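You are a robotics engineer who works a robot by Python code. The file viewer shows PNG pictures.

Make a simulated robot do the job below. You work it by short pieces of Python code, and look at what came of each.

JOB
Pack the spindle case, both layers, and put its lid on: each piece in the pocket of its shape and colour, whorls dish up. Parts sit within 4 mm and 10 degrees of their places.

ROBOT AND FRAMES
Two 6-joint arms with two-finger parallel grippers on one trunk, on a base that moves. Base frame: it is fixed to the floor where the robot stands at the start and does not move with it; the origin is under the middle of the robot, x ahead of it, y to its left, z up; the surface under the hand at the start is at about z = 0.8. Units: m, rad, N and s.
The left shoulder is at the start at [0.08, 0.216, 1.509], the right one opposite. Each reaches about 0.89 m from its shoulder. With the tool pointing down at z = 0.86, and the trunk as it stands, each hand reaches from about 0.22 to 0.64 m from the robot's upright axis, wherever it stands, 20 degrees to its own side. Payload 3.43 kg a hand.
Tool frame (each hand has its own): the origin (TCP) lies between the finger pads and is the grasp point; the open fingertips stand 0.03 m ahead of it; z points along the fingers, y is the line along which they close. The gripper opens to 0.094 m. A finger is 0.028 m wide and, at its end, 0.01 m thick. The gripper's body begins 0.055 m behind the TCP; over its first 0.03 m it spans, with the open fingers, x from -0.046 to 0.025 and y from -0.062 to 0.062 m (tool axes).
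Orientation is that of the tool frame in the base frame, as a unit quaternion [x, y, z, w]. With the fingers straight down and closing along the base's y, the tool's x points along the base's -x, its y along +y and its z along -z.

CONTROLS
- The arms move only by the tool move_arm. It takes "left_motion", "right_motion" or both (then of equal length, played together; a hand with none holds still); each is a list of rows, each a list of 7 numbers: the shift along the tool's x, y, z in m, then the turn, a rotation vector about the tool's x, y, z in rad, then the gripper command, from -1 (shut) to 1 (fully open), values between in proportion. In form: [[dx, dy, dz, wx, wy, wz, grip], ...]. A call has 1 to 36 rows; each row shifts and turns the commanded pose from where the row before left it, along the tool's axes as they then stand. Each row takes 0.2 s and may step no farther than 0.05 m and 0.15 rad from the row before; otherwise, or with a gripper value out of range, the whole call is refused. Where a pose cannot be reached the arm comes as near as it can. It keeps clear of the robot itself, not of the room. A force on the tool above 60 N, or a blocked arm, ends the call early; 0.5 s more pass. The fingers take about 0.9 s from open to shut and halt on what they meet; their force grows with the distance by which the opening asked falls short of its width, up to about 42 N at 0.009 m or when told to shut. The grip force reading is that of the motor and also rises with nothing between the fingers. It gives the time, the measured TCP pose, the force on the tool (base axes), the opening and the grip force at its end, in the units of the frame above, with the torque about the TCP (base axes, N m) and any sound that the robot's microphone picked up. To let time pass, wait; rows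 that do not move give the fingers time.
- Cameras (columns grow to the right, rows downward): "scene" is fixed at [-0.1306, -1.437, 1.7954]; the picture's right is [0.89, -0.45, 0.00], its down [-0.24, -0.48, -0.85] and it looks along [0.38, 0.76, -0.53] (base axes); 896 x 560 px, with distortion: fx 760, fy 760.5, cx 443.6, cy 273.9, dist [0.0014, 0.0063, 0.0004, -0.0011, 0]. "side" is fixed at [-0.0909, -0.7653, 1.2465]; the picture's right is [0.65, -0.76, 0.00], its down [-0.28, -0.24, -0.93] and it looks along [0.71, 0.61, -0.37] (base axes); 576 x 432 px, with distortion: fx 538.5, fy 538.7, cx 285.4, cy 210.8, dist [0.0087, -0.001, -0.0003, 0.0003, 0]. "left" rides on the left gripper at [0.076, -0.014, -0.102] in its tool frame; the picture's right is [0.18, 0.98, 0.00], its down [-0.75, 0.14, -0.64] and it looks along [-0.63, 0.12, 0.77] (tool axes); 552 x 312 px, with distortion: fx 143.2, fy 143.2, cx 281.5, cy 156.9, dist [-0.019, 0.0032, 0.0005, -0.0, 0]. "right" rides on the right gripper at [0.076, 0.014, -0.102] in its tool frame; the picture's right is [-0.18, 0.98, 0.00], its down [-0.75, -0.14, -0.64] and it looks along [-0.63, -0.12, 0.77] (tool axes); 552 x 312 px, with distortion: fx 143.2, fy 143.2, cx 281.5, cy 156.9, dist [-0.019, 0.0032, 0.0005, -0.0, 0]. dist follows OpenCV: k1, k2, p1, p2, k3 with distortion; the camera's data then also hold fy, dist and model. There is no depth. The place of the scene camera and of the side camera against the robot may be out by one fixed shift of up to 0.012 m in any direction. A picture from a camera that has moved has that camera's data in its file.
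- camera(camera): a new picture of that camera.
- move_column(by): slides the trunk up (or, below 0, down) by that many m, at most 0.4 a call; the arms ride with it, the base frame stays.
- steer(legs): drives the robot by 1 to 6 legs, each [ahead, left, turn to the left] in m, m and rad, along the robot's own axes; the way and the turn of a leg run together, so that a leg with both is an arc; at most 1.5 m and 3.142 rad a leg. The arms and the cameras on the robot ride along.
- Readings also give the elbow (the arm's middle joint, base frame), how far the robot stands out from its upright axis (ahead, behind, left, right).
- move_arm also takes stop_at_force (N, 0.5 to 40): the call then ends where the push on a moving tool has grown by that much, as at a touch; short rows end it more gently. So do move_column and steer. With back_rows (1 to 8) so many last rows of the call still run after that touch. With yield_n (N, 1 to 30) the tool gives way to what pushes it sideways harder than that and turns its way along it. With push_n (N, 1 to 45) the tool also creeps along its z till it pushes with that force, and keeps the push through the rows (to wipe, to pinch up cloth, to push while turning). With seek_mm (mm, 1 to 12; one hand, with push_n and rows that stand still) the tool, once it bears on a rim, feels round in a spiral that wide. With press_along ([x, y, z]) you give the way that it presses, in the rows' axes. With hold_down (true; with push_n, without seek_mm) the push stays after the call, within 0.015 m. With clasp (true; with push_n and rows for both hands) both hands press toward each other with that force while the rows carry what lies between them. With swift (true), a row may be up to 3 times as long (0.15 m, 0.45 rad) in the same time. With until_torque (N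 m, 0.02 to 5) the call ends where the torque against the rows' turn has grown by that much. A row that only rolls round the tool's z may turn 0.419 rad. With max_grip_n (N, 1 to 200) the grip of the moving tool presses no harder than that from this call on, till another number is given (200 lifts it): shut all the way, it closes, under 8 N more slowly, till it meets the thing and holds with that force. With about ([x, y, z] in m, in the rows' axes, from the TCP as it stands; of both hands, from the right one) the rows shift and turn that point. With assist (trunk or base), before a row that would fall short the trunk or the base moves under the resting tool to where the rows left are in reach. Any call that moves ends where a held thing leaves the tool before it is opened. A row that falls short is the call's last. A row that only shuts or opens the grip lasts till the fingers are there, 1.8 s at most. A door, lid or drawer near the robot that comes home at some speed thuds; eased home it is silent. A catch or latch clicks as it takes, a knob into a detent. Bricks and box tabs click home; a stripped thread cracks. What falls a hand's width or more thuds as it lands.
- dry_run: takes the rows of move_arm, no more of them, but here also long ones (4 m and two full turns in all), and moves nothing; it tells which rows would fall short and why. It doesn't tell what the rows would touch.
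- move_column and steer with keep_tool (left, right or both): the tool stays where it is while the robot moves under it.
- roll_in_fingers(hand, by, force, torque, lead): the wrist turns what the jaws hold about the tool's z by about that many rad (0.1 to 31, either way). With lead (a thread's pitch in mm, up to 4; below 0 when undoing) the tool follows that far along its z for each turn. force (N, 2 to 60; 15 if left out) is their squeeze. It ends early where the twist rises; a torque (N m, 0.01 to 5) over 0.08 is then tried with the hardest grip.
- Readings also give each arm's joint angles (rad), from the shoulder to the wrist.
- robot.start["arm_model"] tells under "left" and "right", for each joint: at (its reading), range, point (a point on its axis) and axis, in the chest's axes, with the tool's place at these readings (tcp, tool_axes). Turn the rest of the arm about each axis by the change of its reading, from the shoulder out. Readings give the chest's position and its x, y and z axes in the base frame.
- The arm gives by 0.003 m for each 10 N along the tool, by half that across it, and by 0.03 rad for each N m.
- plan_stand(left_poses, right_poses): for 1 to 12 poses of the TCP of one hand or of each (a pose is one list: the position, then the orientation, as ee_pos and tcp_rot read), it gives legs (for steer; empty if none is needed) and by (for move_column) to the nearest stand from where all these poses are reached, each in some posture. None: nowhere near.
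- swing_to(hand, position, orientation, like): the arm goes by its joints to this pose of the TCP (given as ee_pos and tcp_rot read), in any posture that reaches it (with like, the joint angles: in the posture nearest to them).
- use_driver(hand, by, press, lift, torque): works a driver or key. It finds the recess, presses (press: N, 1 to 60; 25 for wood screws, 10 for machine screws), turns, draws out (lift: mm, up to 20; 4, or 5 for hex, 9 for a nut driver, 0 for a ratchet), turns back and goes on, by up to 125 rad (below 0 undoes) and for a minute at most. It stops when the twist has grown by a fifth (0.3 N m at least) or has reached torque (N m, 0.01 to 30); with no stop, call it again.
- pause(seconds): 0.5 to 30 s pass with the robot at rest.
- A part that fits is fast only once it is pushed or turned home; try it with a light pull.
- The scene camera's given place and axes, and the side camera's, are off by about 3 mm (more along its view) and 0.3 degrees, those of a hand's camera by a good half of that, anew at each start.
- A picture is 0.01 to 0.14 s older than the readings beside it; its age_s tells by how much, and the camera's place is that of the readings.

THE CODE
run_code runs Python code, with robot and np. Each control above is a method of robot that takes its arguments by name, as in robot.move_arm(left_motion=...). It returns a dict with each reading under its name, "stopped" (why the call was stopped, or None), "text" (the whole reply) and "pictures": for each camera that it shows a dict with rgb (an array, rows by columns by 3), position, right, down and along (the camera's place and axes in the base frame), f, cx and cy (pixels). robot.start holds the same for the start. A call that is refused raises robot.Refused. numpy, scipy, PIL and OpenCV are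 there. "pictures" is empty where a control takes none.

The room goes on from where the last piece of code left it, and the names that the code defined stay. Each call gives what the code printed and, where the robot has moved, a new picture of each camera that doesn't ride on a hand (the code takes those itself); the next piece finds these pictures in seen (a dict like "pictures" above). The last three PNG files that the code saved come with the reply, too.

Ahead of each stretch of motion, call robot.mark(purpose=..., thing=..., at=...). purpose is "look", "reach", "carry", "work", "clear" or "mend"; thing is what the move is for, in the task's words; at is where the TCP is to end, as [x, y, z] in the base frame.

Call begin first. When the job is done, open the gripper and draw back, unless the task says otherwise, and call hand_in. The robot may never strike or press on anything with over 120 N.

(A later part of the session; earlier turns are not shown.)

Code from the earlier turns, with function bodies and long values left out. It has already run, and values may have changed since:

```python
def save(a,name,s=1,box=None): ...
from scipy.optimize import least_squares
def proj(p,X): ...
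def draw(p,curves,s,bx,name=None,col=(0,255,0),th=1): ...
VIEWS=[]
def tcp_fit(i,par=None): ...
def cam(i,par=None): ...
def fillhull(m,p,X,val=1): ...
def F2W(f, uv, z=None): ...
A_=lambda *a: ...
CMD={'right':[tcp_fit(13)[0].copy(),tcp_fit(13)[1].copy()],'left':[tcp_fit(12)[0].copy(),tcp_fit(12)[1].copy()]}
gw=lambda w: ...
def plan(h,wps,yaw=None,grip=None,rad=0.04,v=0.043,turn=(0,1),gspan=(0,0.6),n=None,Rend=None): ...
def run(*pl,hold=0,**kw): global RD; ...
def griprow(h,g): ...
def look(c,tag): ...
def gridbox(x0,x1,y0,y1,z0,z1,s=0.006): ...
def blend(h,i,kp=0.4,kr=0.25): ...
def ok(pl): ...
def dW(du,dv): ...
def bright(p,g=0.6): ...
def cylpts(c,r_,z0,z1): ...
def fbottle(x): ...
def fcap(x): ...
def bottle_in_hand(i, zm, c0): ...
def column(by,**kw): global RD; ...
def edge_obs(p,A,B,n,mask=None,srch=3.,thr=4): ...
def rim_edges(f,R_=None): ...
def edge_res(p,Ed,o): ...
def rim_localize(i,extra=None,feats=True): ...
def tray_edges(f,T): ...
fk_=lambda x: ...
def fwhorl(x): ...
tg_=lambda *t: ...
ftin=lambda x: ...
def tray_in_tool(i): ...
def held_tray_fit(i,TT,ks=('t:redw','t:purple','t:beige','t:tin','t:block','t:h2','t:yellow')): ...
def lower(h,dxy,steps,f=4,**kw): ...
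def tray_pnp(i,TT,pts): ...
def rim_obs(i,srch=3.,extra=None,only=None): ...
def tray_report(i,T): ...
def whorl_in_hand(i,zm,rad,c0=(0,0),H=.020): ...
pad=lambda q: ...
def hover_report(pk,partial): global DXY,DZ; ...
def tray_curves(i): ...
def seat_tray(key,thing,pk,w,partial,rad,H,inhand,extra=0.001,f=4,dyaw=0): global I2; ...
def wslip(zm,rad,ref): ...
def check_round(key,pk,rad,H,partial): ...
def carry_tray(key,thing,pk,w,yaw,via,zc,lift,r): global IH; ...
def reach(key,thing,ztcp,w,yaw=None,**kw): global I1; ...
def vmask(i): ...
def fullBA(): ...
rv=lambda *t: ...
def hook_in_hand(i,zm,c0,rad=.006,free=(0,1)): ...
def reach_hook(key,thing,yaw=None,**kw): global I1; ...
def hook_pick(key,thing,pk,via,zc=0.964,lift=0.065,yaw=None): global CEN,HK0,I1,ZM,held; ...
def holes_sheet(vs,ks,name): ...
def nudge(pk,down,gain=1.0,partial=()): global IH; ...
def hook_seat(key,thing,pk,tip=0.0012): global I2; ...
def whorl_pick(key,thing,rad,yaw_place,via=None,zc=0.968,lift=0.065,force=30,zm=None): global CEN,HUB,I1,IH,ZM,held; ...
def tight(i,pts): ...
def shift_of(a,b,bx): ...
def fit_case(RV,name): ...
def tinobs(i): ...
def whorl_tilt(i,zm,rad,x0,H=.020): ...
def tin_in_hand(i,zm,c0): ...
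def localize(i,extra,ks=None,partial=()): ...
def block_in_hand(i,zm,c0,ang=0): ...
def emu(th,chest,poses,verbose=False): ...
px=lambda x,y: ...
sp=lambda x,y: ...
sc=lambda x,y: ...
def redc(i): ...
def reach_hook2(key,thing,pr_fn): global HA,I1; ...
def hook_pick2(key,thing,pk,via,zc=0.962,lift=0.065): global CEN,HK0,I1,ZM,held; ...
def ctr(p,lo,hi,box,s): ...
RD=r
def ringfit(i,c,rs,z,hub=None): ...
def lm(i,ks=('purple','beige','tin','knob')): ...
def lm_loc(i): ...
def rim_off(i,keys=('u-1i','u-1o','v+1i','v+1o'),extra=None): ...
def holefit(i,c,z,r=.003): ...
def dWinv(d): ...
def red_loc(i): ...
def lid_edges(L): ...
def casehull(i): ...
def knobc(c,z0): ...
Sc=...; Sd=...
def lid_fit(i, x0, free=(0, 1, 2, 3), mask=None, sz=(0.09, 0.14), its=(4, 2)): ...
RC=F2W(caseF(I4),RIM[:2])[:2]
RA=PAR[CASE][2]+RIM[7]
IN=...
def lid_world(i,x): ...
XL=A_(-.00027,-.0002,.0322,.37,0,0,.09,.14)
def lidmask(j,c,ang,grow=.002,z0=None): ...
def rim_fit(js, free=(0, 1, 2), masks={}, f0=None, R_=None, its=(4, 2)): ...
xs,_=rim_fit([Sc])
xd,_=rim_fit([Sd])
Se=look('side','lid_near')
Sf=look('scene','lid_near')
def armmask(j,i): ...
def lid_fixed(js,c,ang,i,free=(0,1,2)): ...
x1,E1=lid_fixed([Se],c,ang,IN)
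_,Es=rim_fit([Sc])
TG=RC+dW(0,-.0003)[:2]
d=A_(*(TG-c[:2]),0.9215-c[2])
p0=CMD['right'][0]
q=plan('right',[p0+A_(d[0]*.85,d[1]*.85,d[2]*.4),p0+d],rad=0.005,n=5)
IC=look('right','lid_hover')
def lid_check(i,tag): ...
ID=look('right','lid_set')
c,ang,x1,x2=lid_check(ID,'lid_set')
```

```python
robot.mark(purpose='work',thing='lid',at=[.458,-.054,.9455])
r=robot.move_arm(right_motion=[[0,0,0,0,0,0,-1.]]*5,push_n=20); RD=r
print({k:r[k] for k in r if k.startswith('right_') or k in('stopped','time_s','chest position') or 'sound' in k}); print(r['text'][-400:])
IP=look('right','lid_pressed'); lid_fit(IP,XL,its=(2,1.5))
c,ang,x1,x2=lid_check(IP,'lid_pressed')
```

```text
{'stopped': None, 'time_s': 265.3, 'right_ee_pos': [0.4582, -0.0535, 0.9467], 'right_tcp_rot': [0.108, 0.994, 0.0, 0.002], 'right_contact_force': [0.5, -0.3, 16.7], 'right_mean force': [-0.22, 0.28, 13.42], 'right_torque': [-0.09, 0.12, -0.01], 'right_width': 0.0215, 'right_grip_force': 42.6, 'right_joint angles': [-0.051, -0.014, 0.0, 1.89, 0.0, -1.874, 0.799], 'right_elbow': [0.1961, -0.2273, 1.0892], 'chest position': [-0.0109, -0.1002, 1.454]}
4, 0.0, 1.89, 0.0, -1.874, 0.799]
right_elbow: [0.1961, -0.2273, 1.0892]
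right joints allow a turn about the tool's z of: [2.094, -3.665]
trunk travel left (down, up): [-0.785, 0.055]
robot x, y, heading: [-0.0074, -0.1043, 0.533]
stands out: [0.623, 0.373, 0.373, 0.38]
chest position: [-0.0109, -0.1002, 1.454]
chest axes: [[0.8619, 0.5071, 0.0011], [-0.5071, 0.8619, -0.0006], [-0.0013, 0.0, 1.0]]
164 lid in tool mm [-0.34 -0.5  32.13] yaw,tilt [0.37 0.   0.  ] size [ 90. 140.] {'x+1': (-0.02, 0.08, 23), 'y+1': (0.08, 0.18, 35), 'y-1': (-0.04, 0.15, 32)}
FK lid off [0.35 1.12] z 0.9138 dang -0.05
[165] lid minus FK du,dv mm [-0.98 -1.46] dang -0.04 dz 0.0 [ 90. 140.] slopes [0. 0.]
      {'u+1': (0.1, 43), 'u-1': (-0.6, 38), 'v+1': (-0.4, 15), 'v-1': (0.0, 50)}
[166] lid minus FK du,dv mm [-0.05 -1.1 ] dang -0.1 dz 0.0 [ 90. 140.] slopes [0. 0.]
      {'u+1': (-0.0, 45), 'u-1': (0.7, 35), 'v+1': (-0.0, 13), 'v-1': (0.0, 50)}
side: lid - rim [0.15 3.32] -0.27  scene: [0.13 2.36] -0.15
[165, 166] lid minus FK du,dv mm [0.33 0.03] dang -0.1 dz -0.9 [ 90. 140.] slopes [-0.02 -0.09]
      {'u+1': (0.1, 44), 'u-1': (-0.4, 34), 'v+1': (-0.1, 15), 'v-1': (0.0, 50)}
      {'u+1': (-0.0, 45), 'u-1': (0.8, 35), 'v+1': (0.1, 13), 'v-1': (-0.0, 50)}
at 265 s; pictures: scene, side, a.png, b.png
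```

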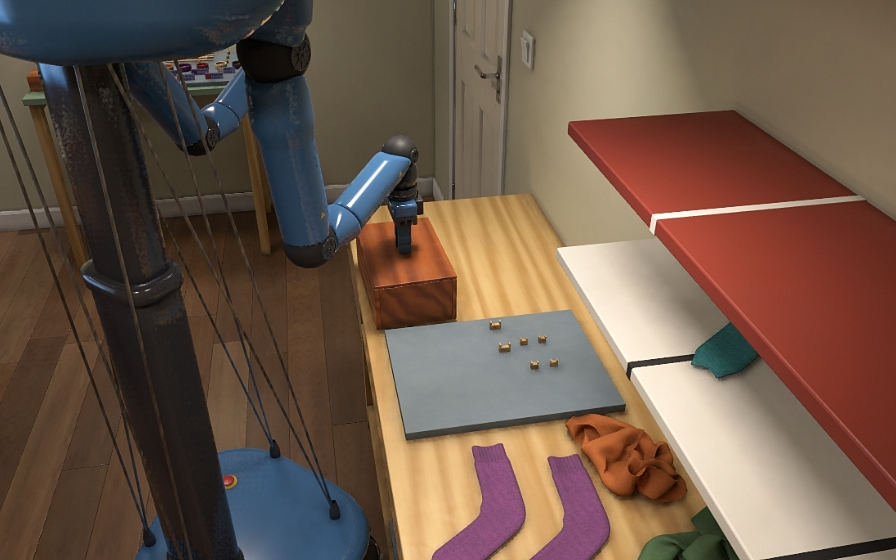

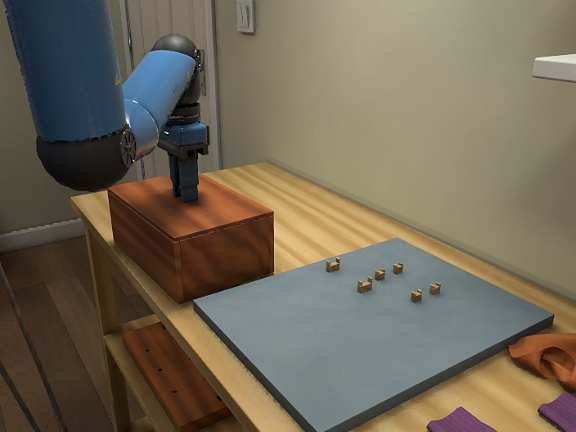

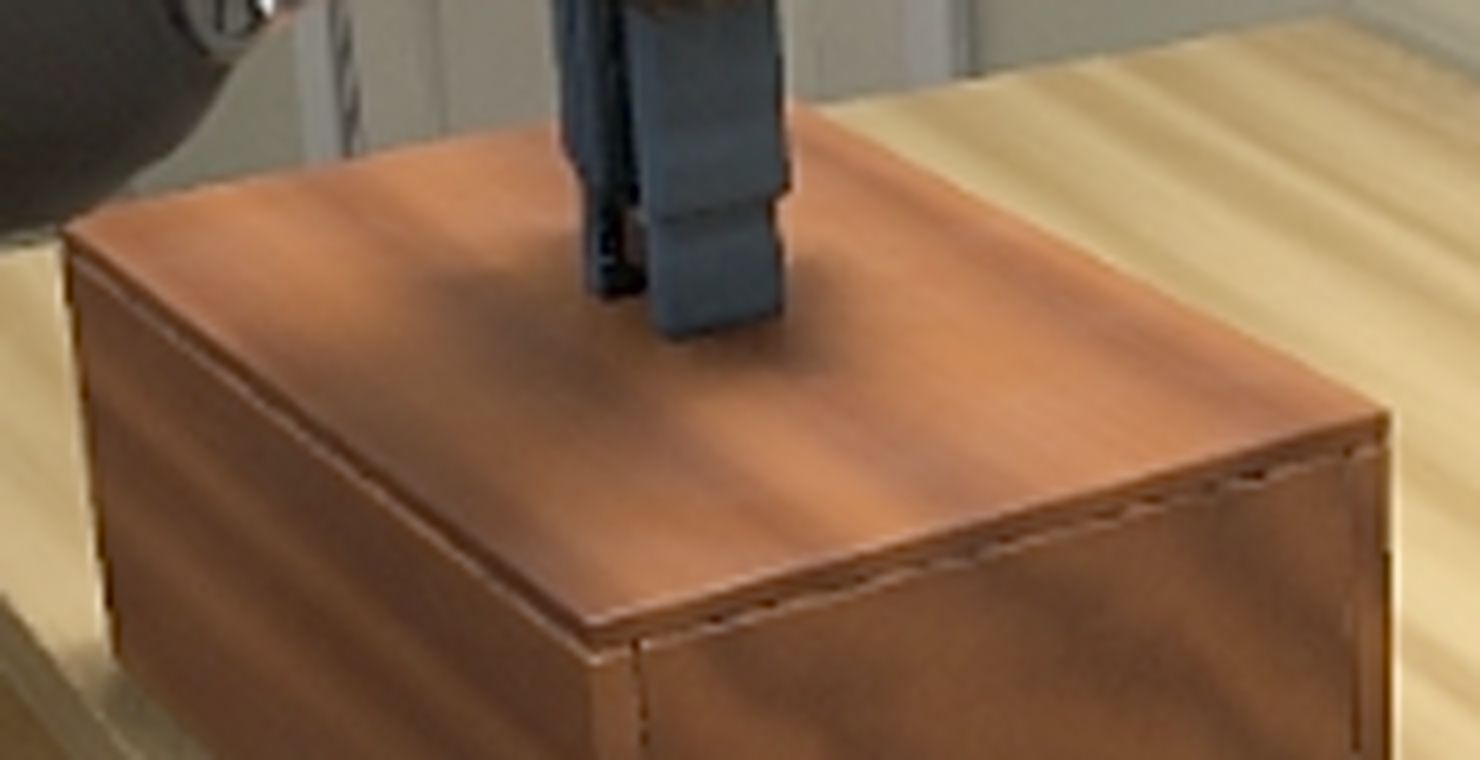

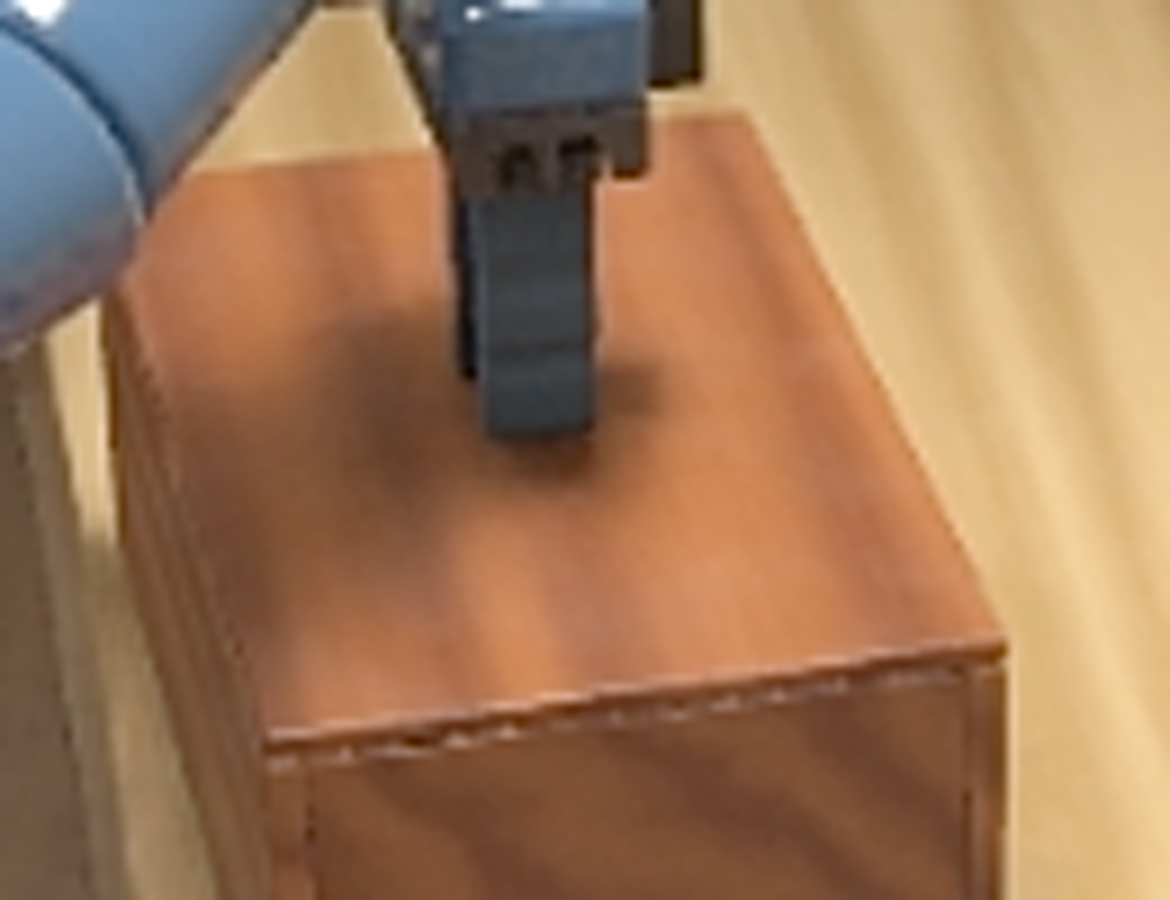

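```python
t,Rm=tcp_fit(IP); CMD['right'][0]=t.copy()
end=A_(.62,-.20,1.005)
robot.mark(purpose='clear',thing='lid',at=end.tolist())
r=run(griprow('right',gw(.05))); CMD['right'][0]=A_(*r['right_ee_pos']); p0=CMD['right'][0]
q=plan('right',[A_(p0[0],p0[1],.984),A_(.55,-.135,.988),end],grip=gw(.07),rad=[0.012,0.05],gspan=(0.3,0.9))
if ok(q):
    run(q)
    a=look('side','final'); b=look('scene','final')
    x1,E1=lid_fixed([a,b],A_(*TG,.9135),RA-.15,IP,free=(0,1,2,3,6,7))
    save(draw(bright(cam(a),.7),[],7,(95,160,290,310)),'a.png'); save(draw(bright(cam(b),.7),[],7,(335,205,485,335)),'b.png')
```

```text
t=267.0 right stop=None p=[ 0.4585 -0.0539  0.9472] err mm [ 0.5 -0.5  1.2] rot mrad [2. 2. 0.] F=[0.2, -1.1, -0.2] w=0.0497 g=0.0 chestz=1.4535
t=269.3 right stop=None p=[ 0.621  -0.2004  0.9941] err mm [  1.   -0.4 -10.9] rot mrad [1. 4. 0.] F=[0.9, 0.3, 0.4] w=0.0695 g=0.0 chestz=1.4535
[167, 168] lid minus FK du,dv mm [2.   1.54] dang 0.2 dz -0.7 [ 90. 140.] slopes [-0.41 -0.11]
      {'u+1': (0.0, 44), 'u-1': (-0.1, 50), 'v+1': (-0.0, 32), 'v-1': (0.0, 50)}
      {'u+1': (0.2, 45), 'u-1': (-0.1, 30), 'v-1': (-0.0, 50)}
at 269 s; pictures: scene, side, a.png, b.png
```

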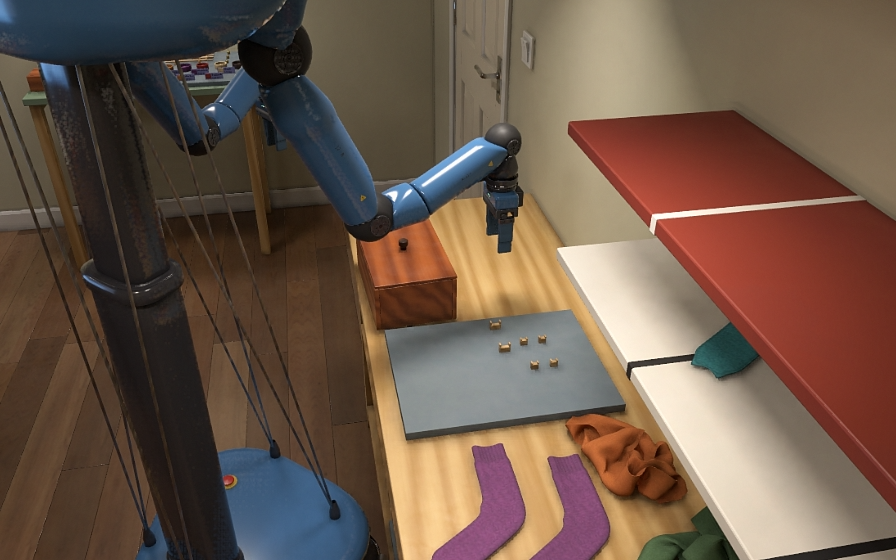

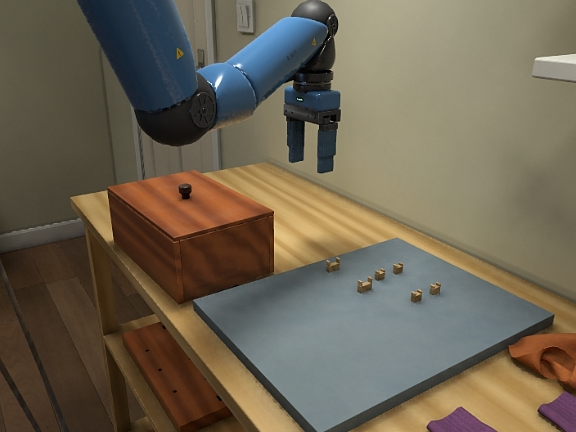

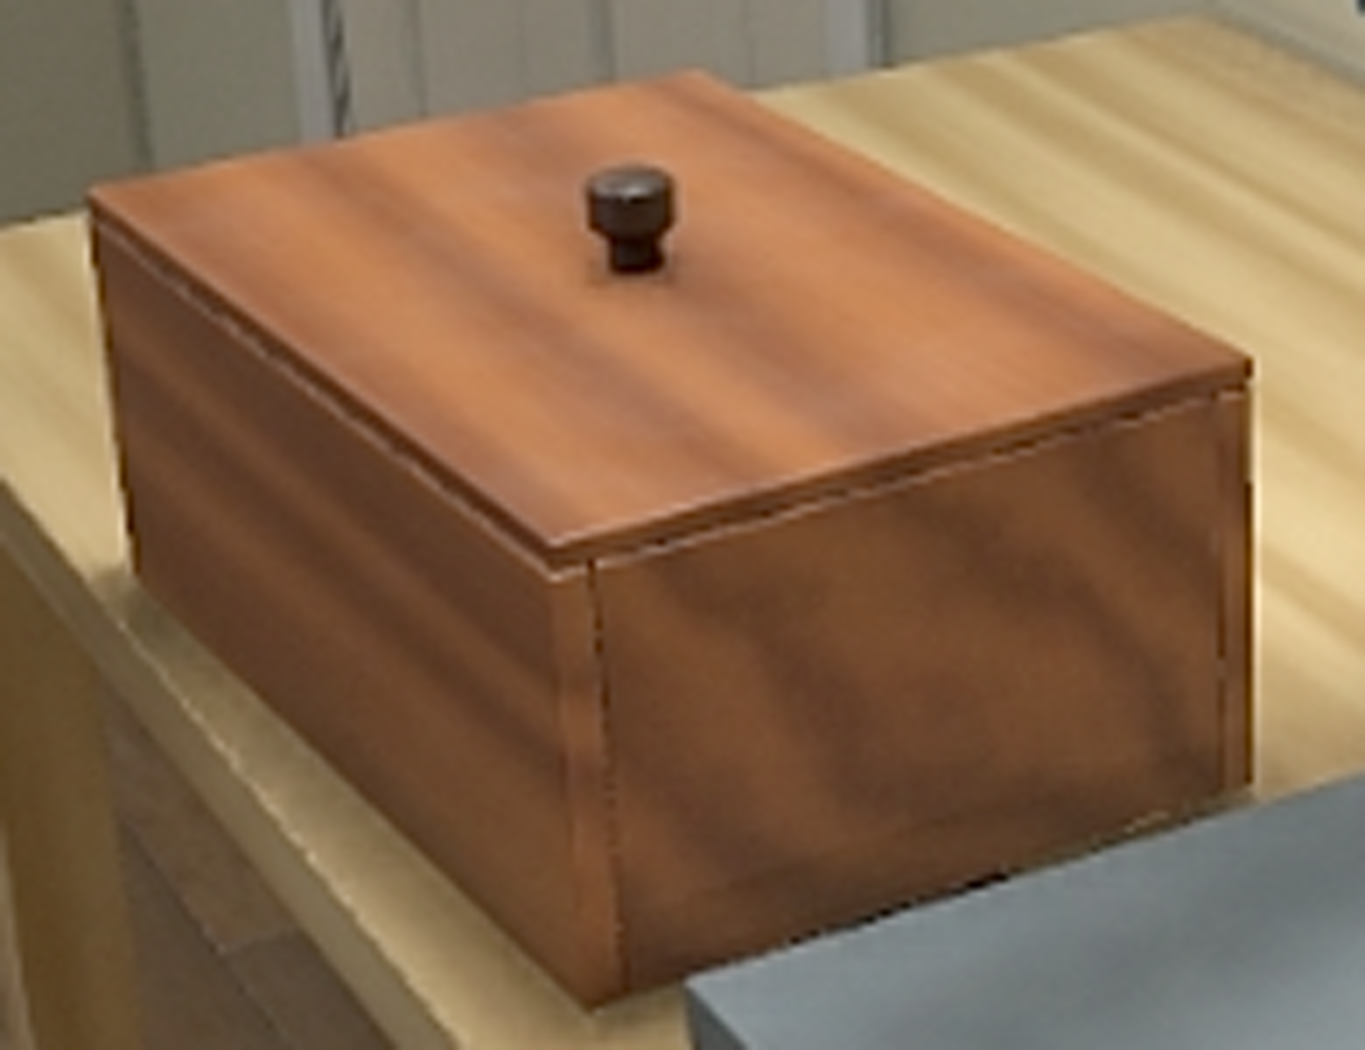

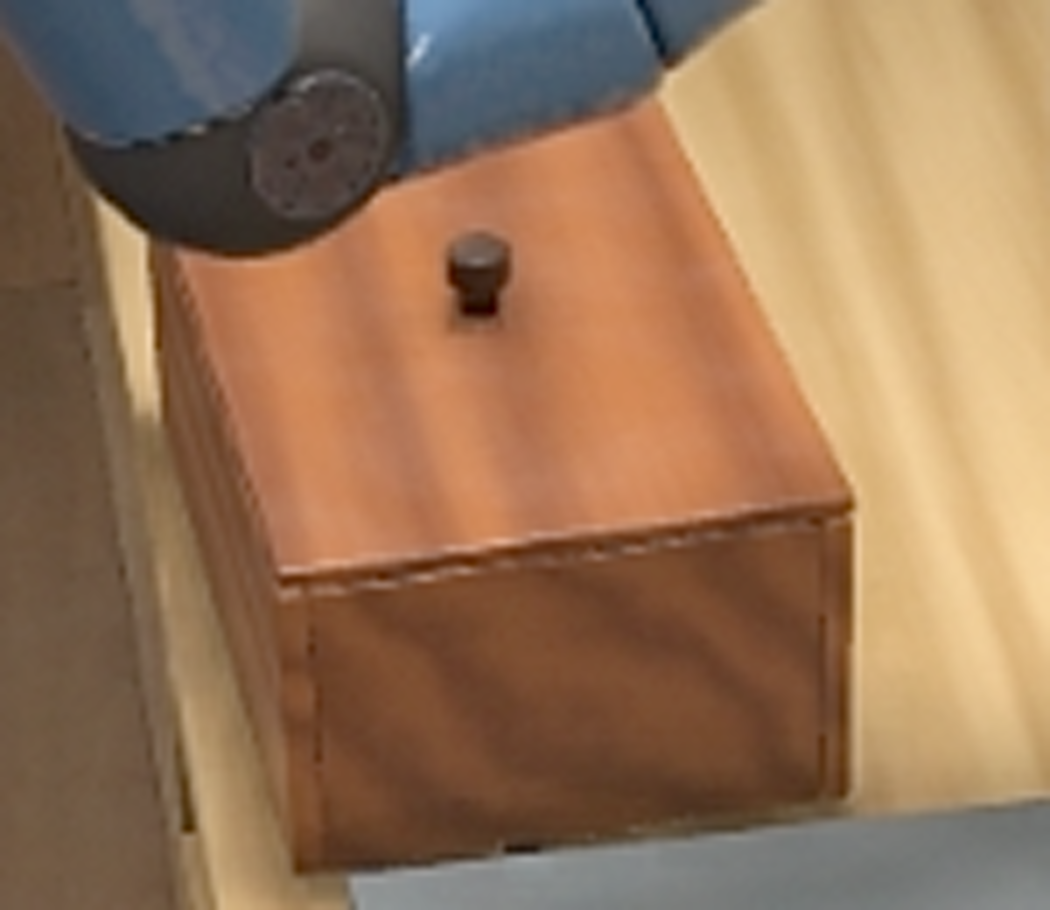

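```python
A0=VIEWS[165]['rgb'].astype(float); A1=VIEWS[a]['rgb'].astype(float)
import cv2
for nm,bx in(('far right corner',(250,200,285,235)),('near corner',(160,222,195,257))):
    g0=A0[bx[1]:bx[3],bx[0]:bx[2]].mean(2).astype(np.float32); g1=A1[bx[1]:bx[3],bx[0]:bx[2]].mean(2).astype(np.float32)
    w=np.eye(2,3,dtype=np.float32); cc,w=cv2.findTransformECC(g0,g1,w,cv2.MOTION_TRANSLATION); print(nm,'shift px',w[:,2].round(2),round(cc,3))
save(np.hstack([draw(cam(j),[],2,(330,180,780,560)) for j in(0,b)]),'a.png')
```

```text
far right corner shift px [ 0.   -0.58] 0.998
near corner shift px [-1.45 -0.21] 0.944
at 269 s; pictures: a.png
```

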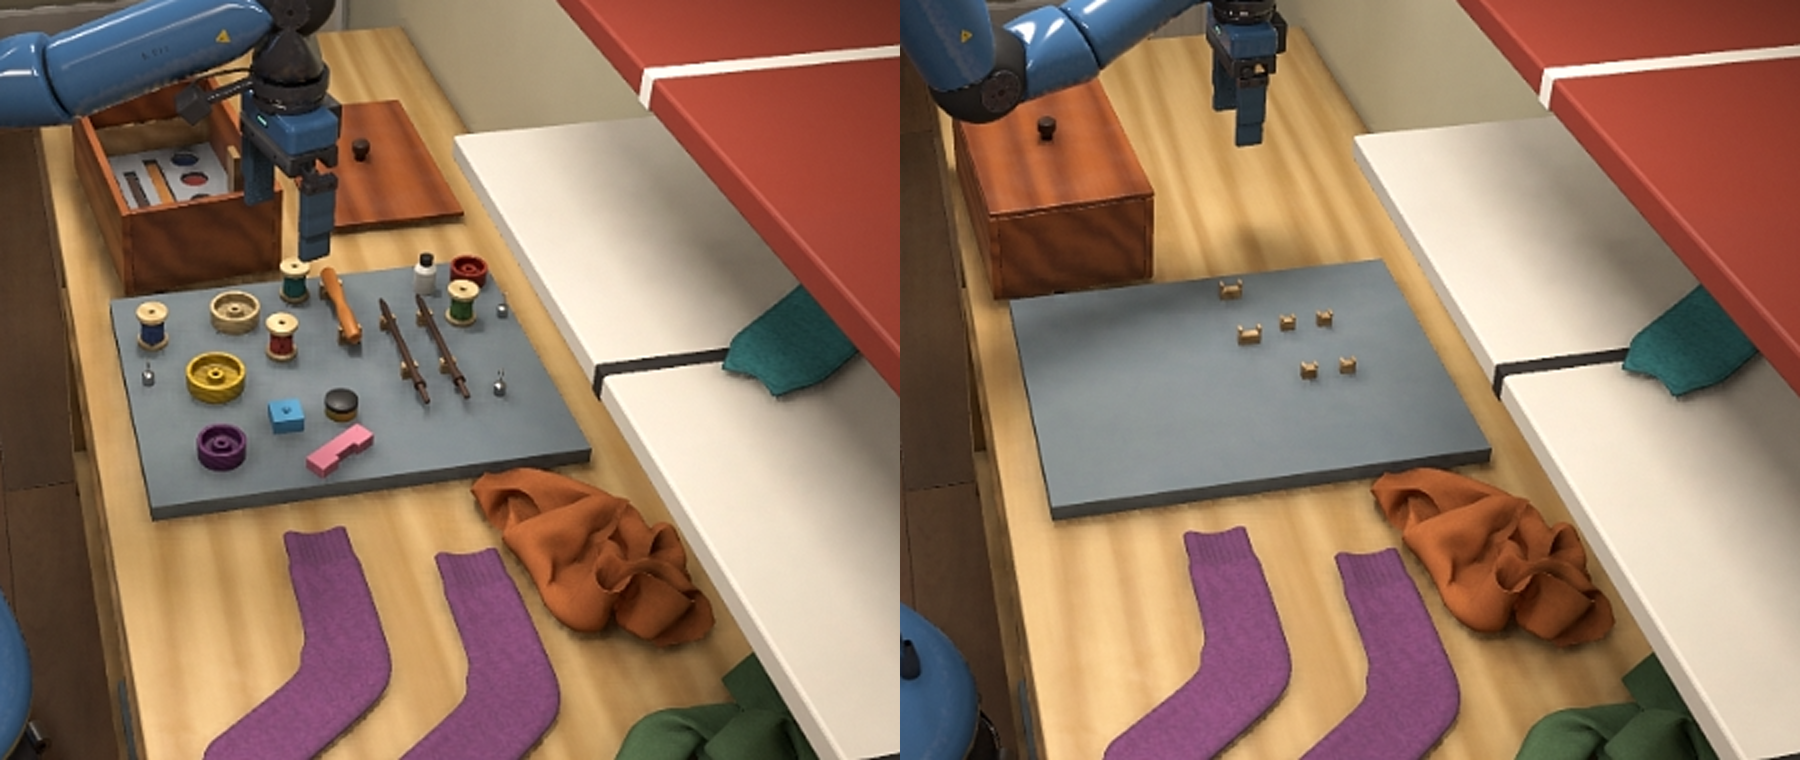

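```python
rows=[np.hstack([draw(bright(cam(j),.7),[],14,bx) for j in(159,162,165,a)]) for bx in((254,203,280,225),(163,228,189,250),(102,178,128,200))]
save(np.vstack(rows),'a.png')
from scipy.ndimage import map_coordinates
def prof(j,A_0,B_0):
    p=cam(j); zs=np.arange(0.898,0.922,0.0005); img=p['rgb'].astype(float).mean(2); o=[]
    for z in zs:
        uv=proj(p,np.linspace(A_(*A_0,z),A_(*B_0,z),60)); o.append(map_coordinates(img,[uv[:,1],uv[:,0]],order=1).mean())
    return zs,np.array(o)
f=A_(*RC,RA-.15,0)
from PIL import Image,ImageDraw
im=Image.new('RGB',(1200,800),'white'); dr=ImageDraw.Draw(im)
for n,(e0,e1) in enumerate((((-.08,-.14),(-.01,-.14)),((.01,-.14),(.08,-.14)),((-.09,-.13),(-.09,-.02)),((-.09,.02),(-.09,.13)))):
    for j,col in((162,'blue'),(165,'green'),(a,'red')):
        zs,o=prof(j,F2W(f,e0)[:2],F2W(f,e1)[:2]); o=(o-o.min())/(o.max()-o.min())
        dr.line([((n%2)*600+20+(z-zs[0])*23000,(n//2)*400+380-v*340) for z,v in zip(zs,o)],fill=col,width=2)
save(np.array(im),'b.png')
```

```text
at 269 s; pictures: a.png, b.png
```

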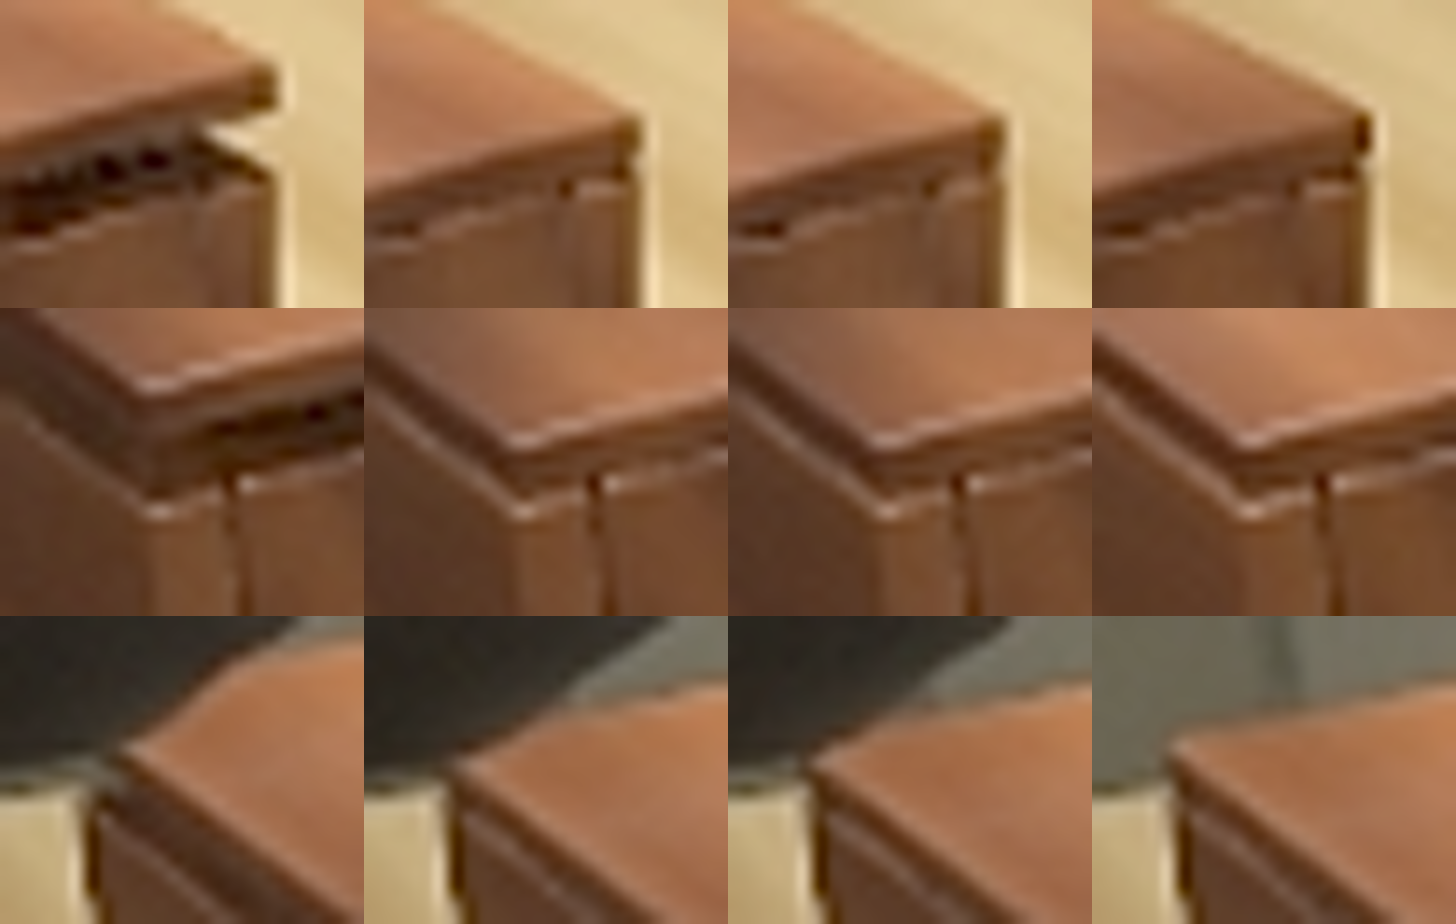

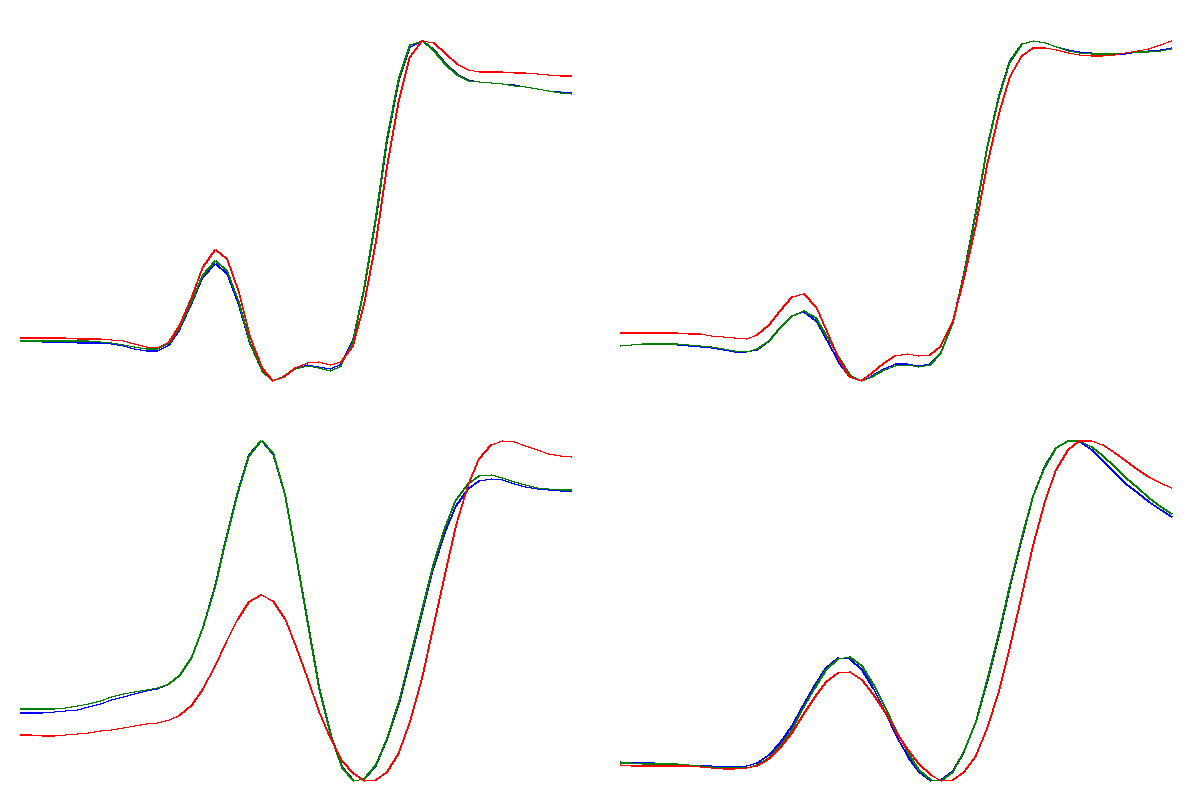

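Request:
hand_in()

```text
Handed in.
```

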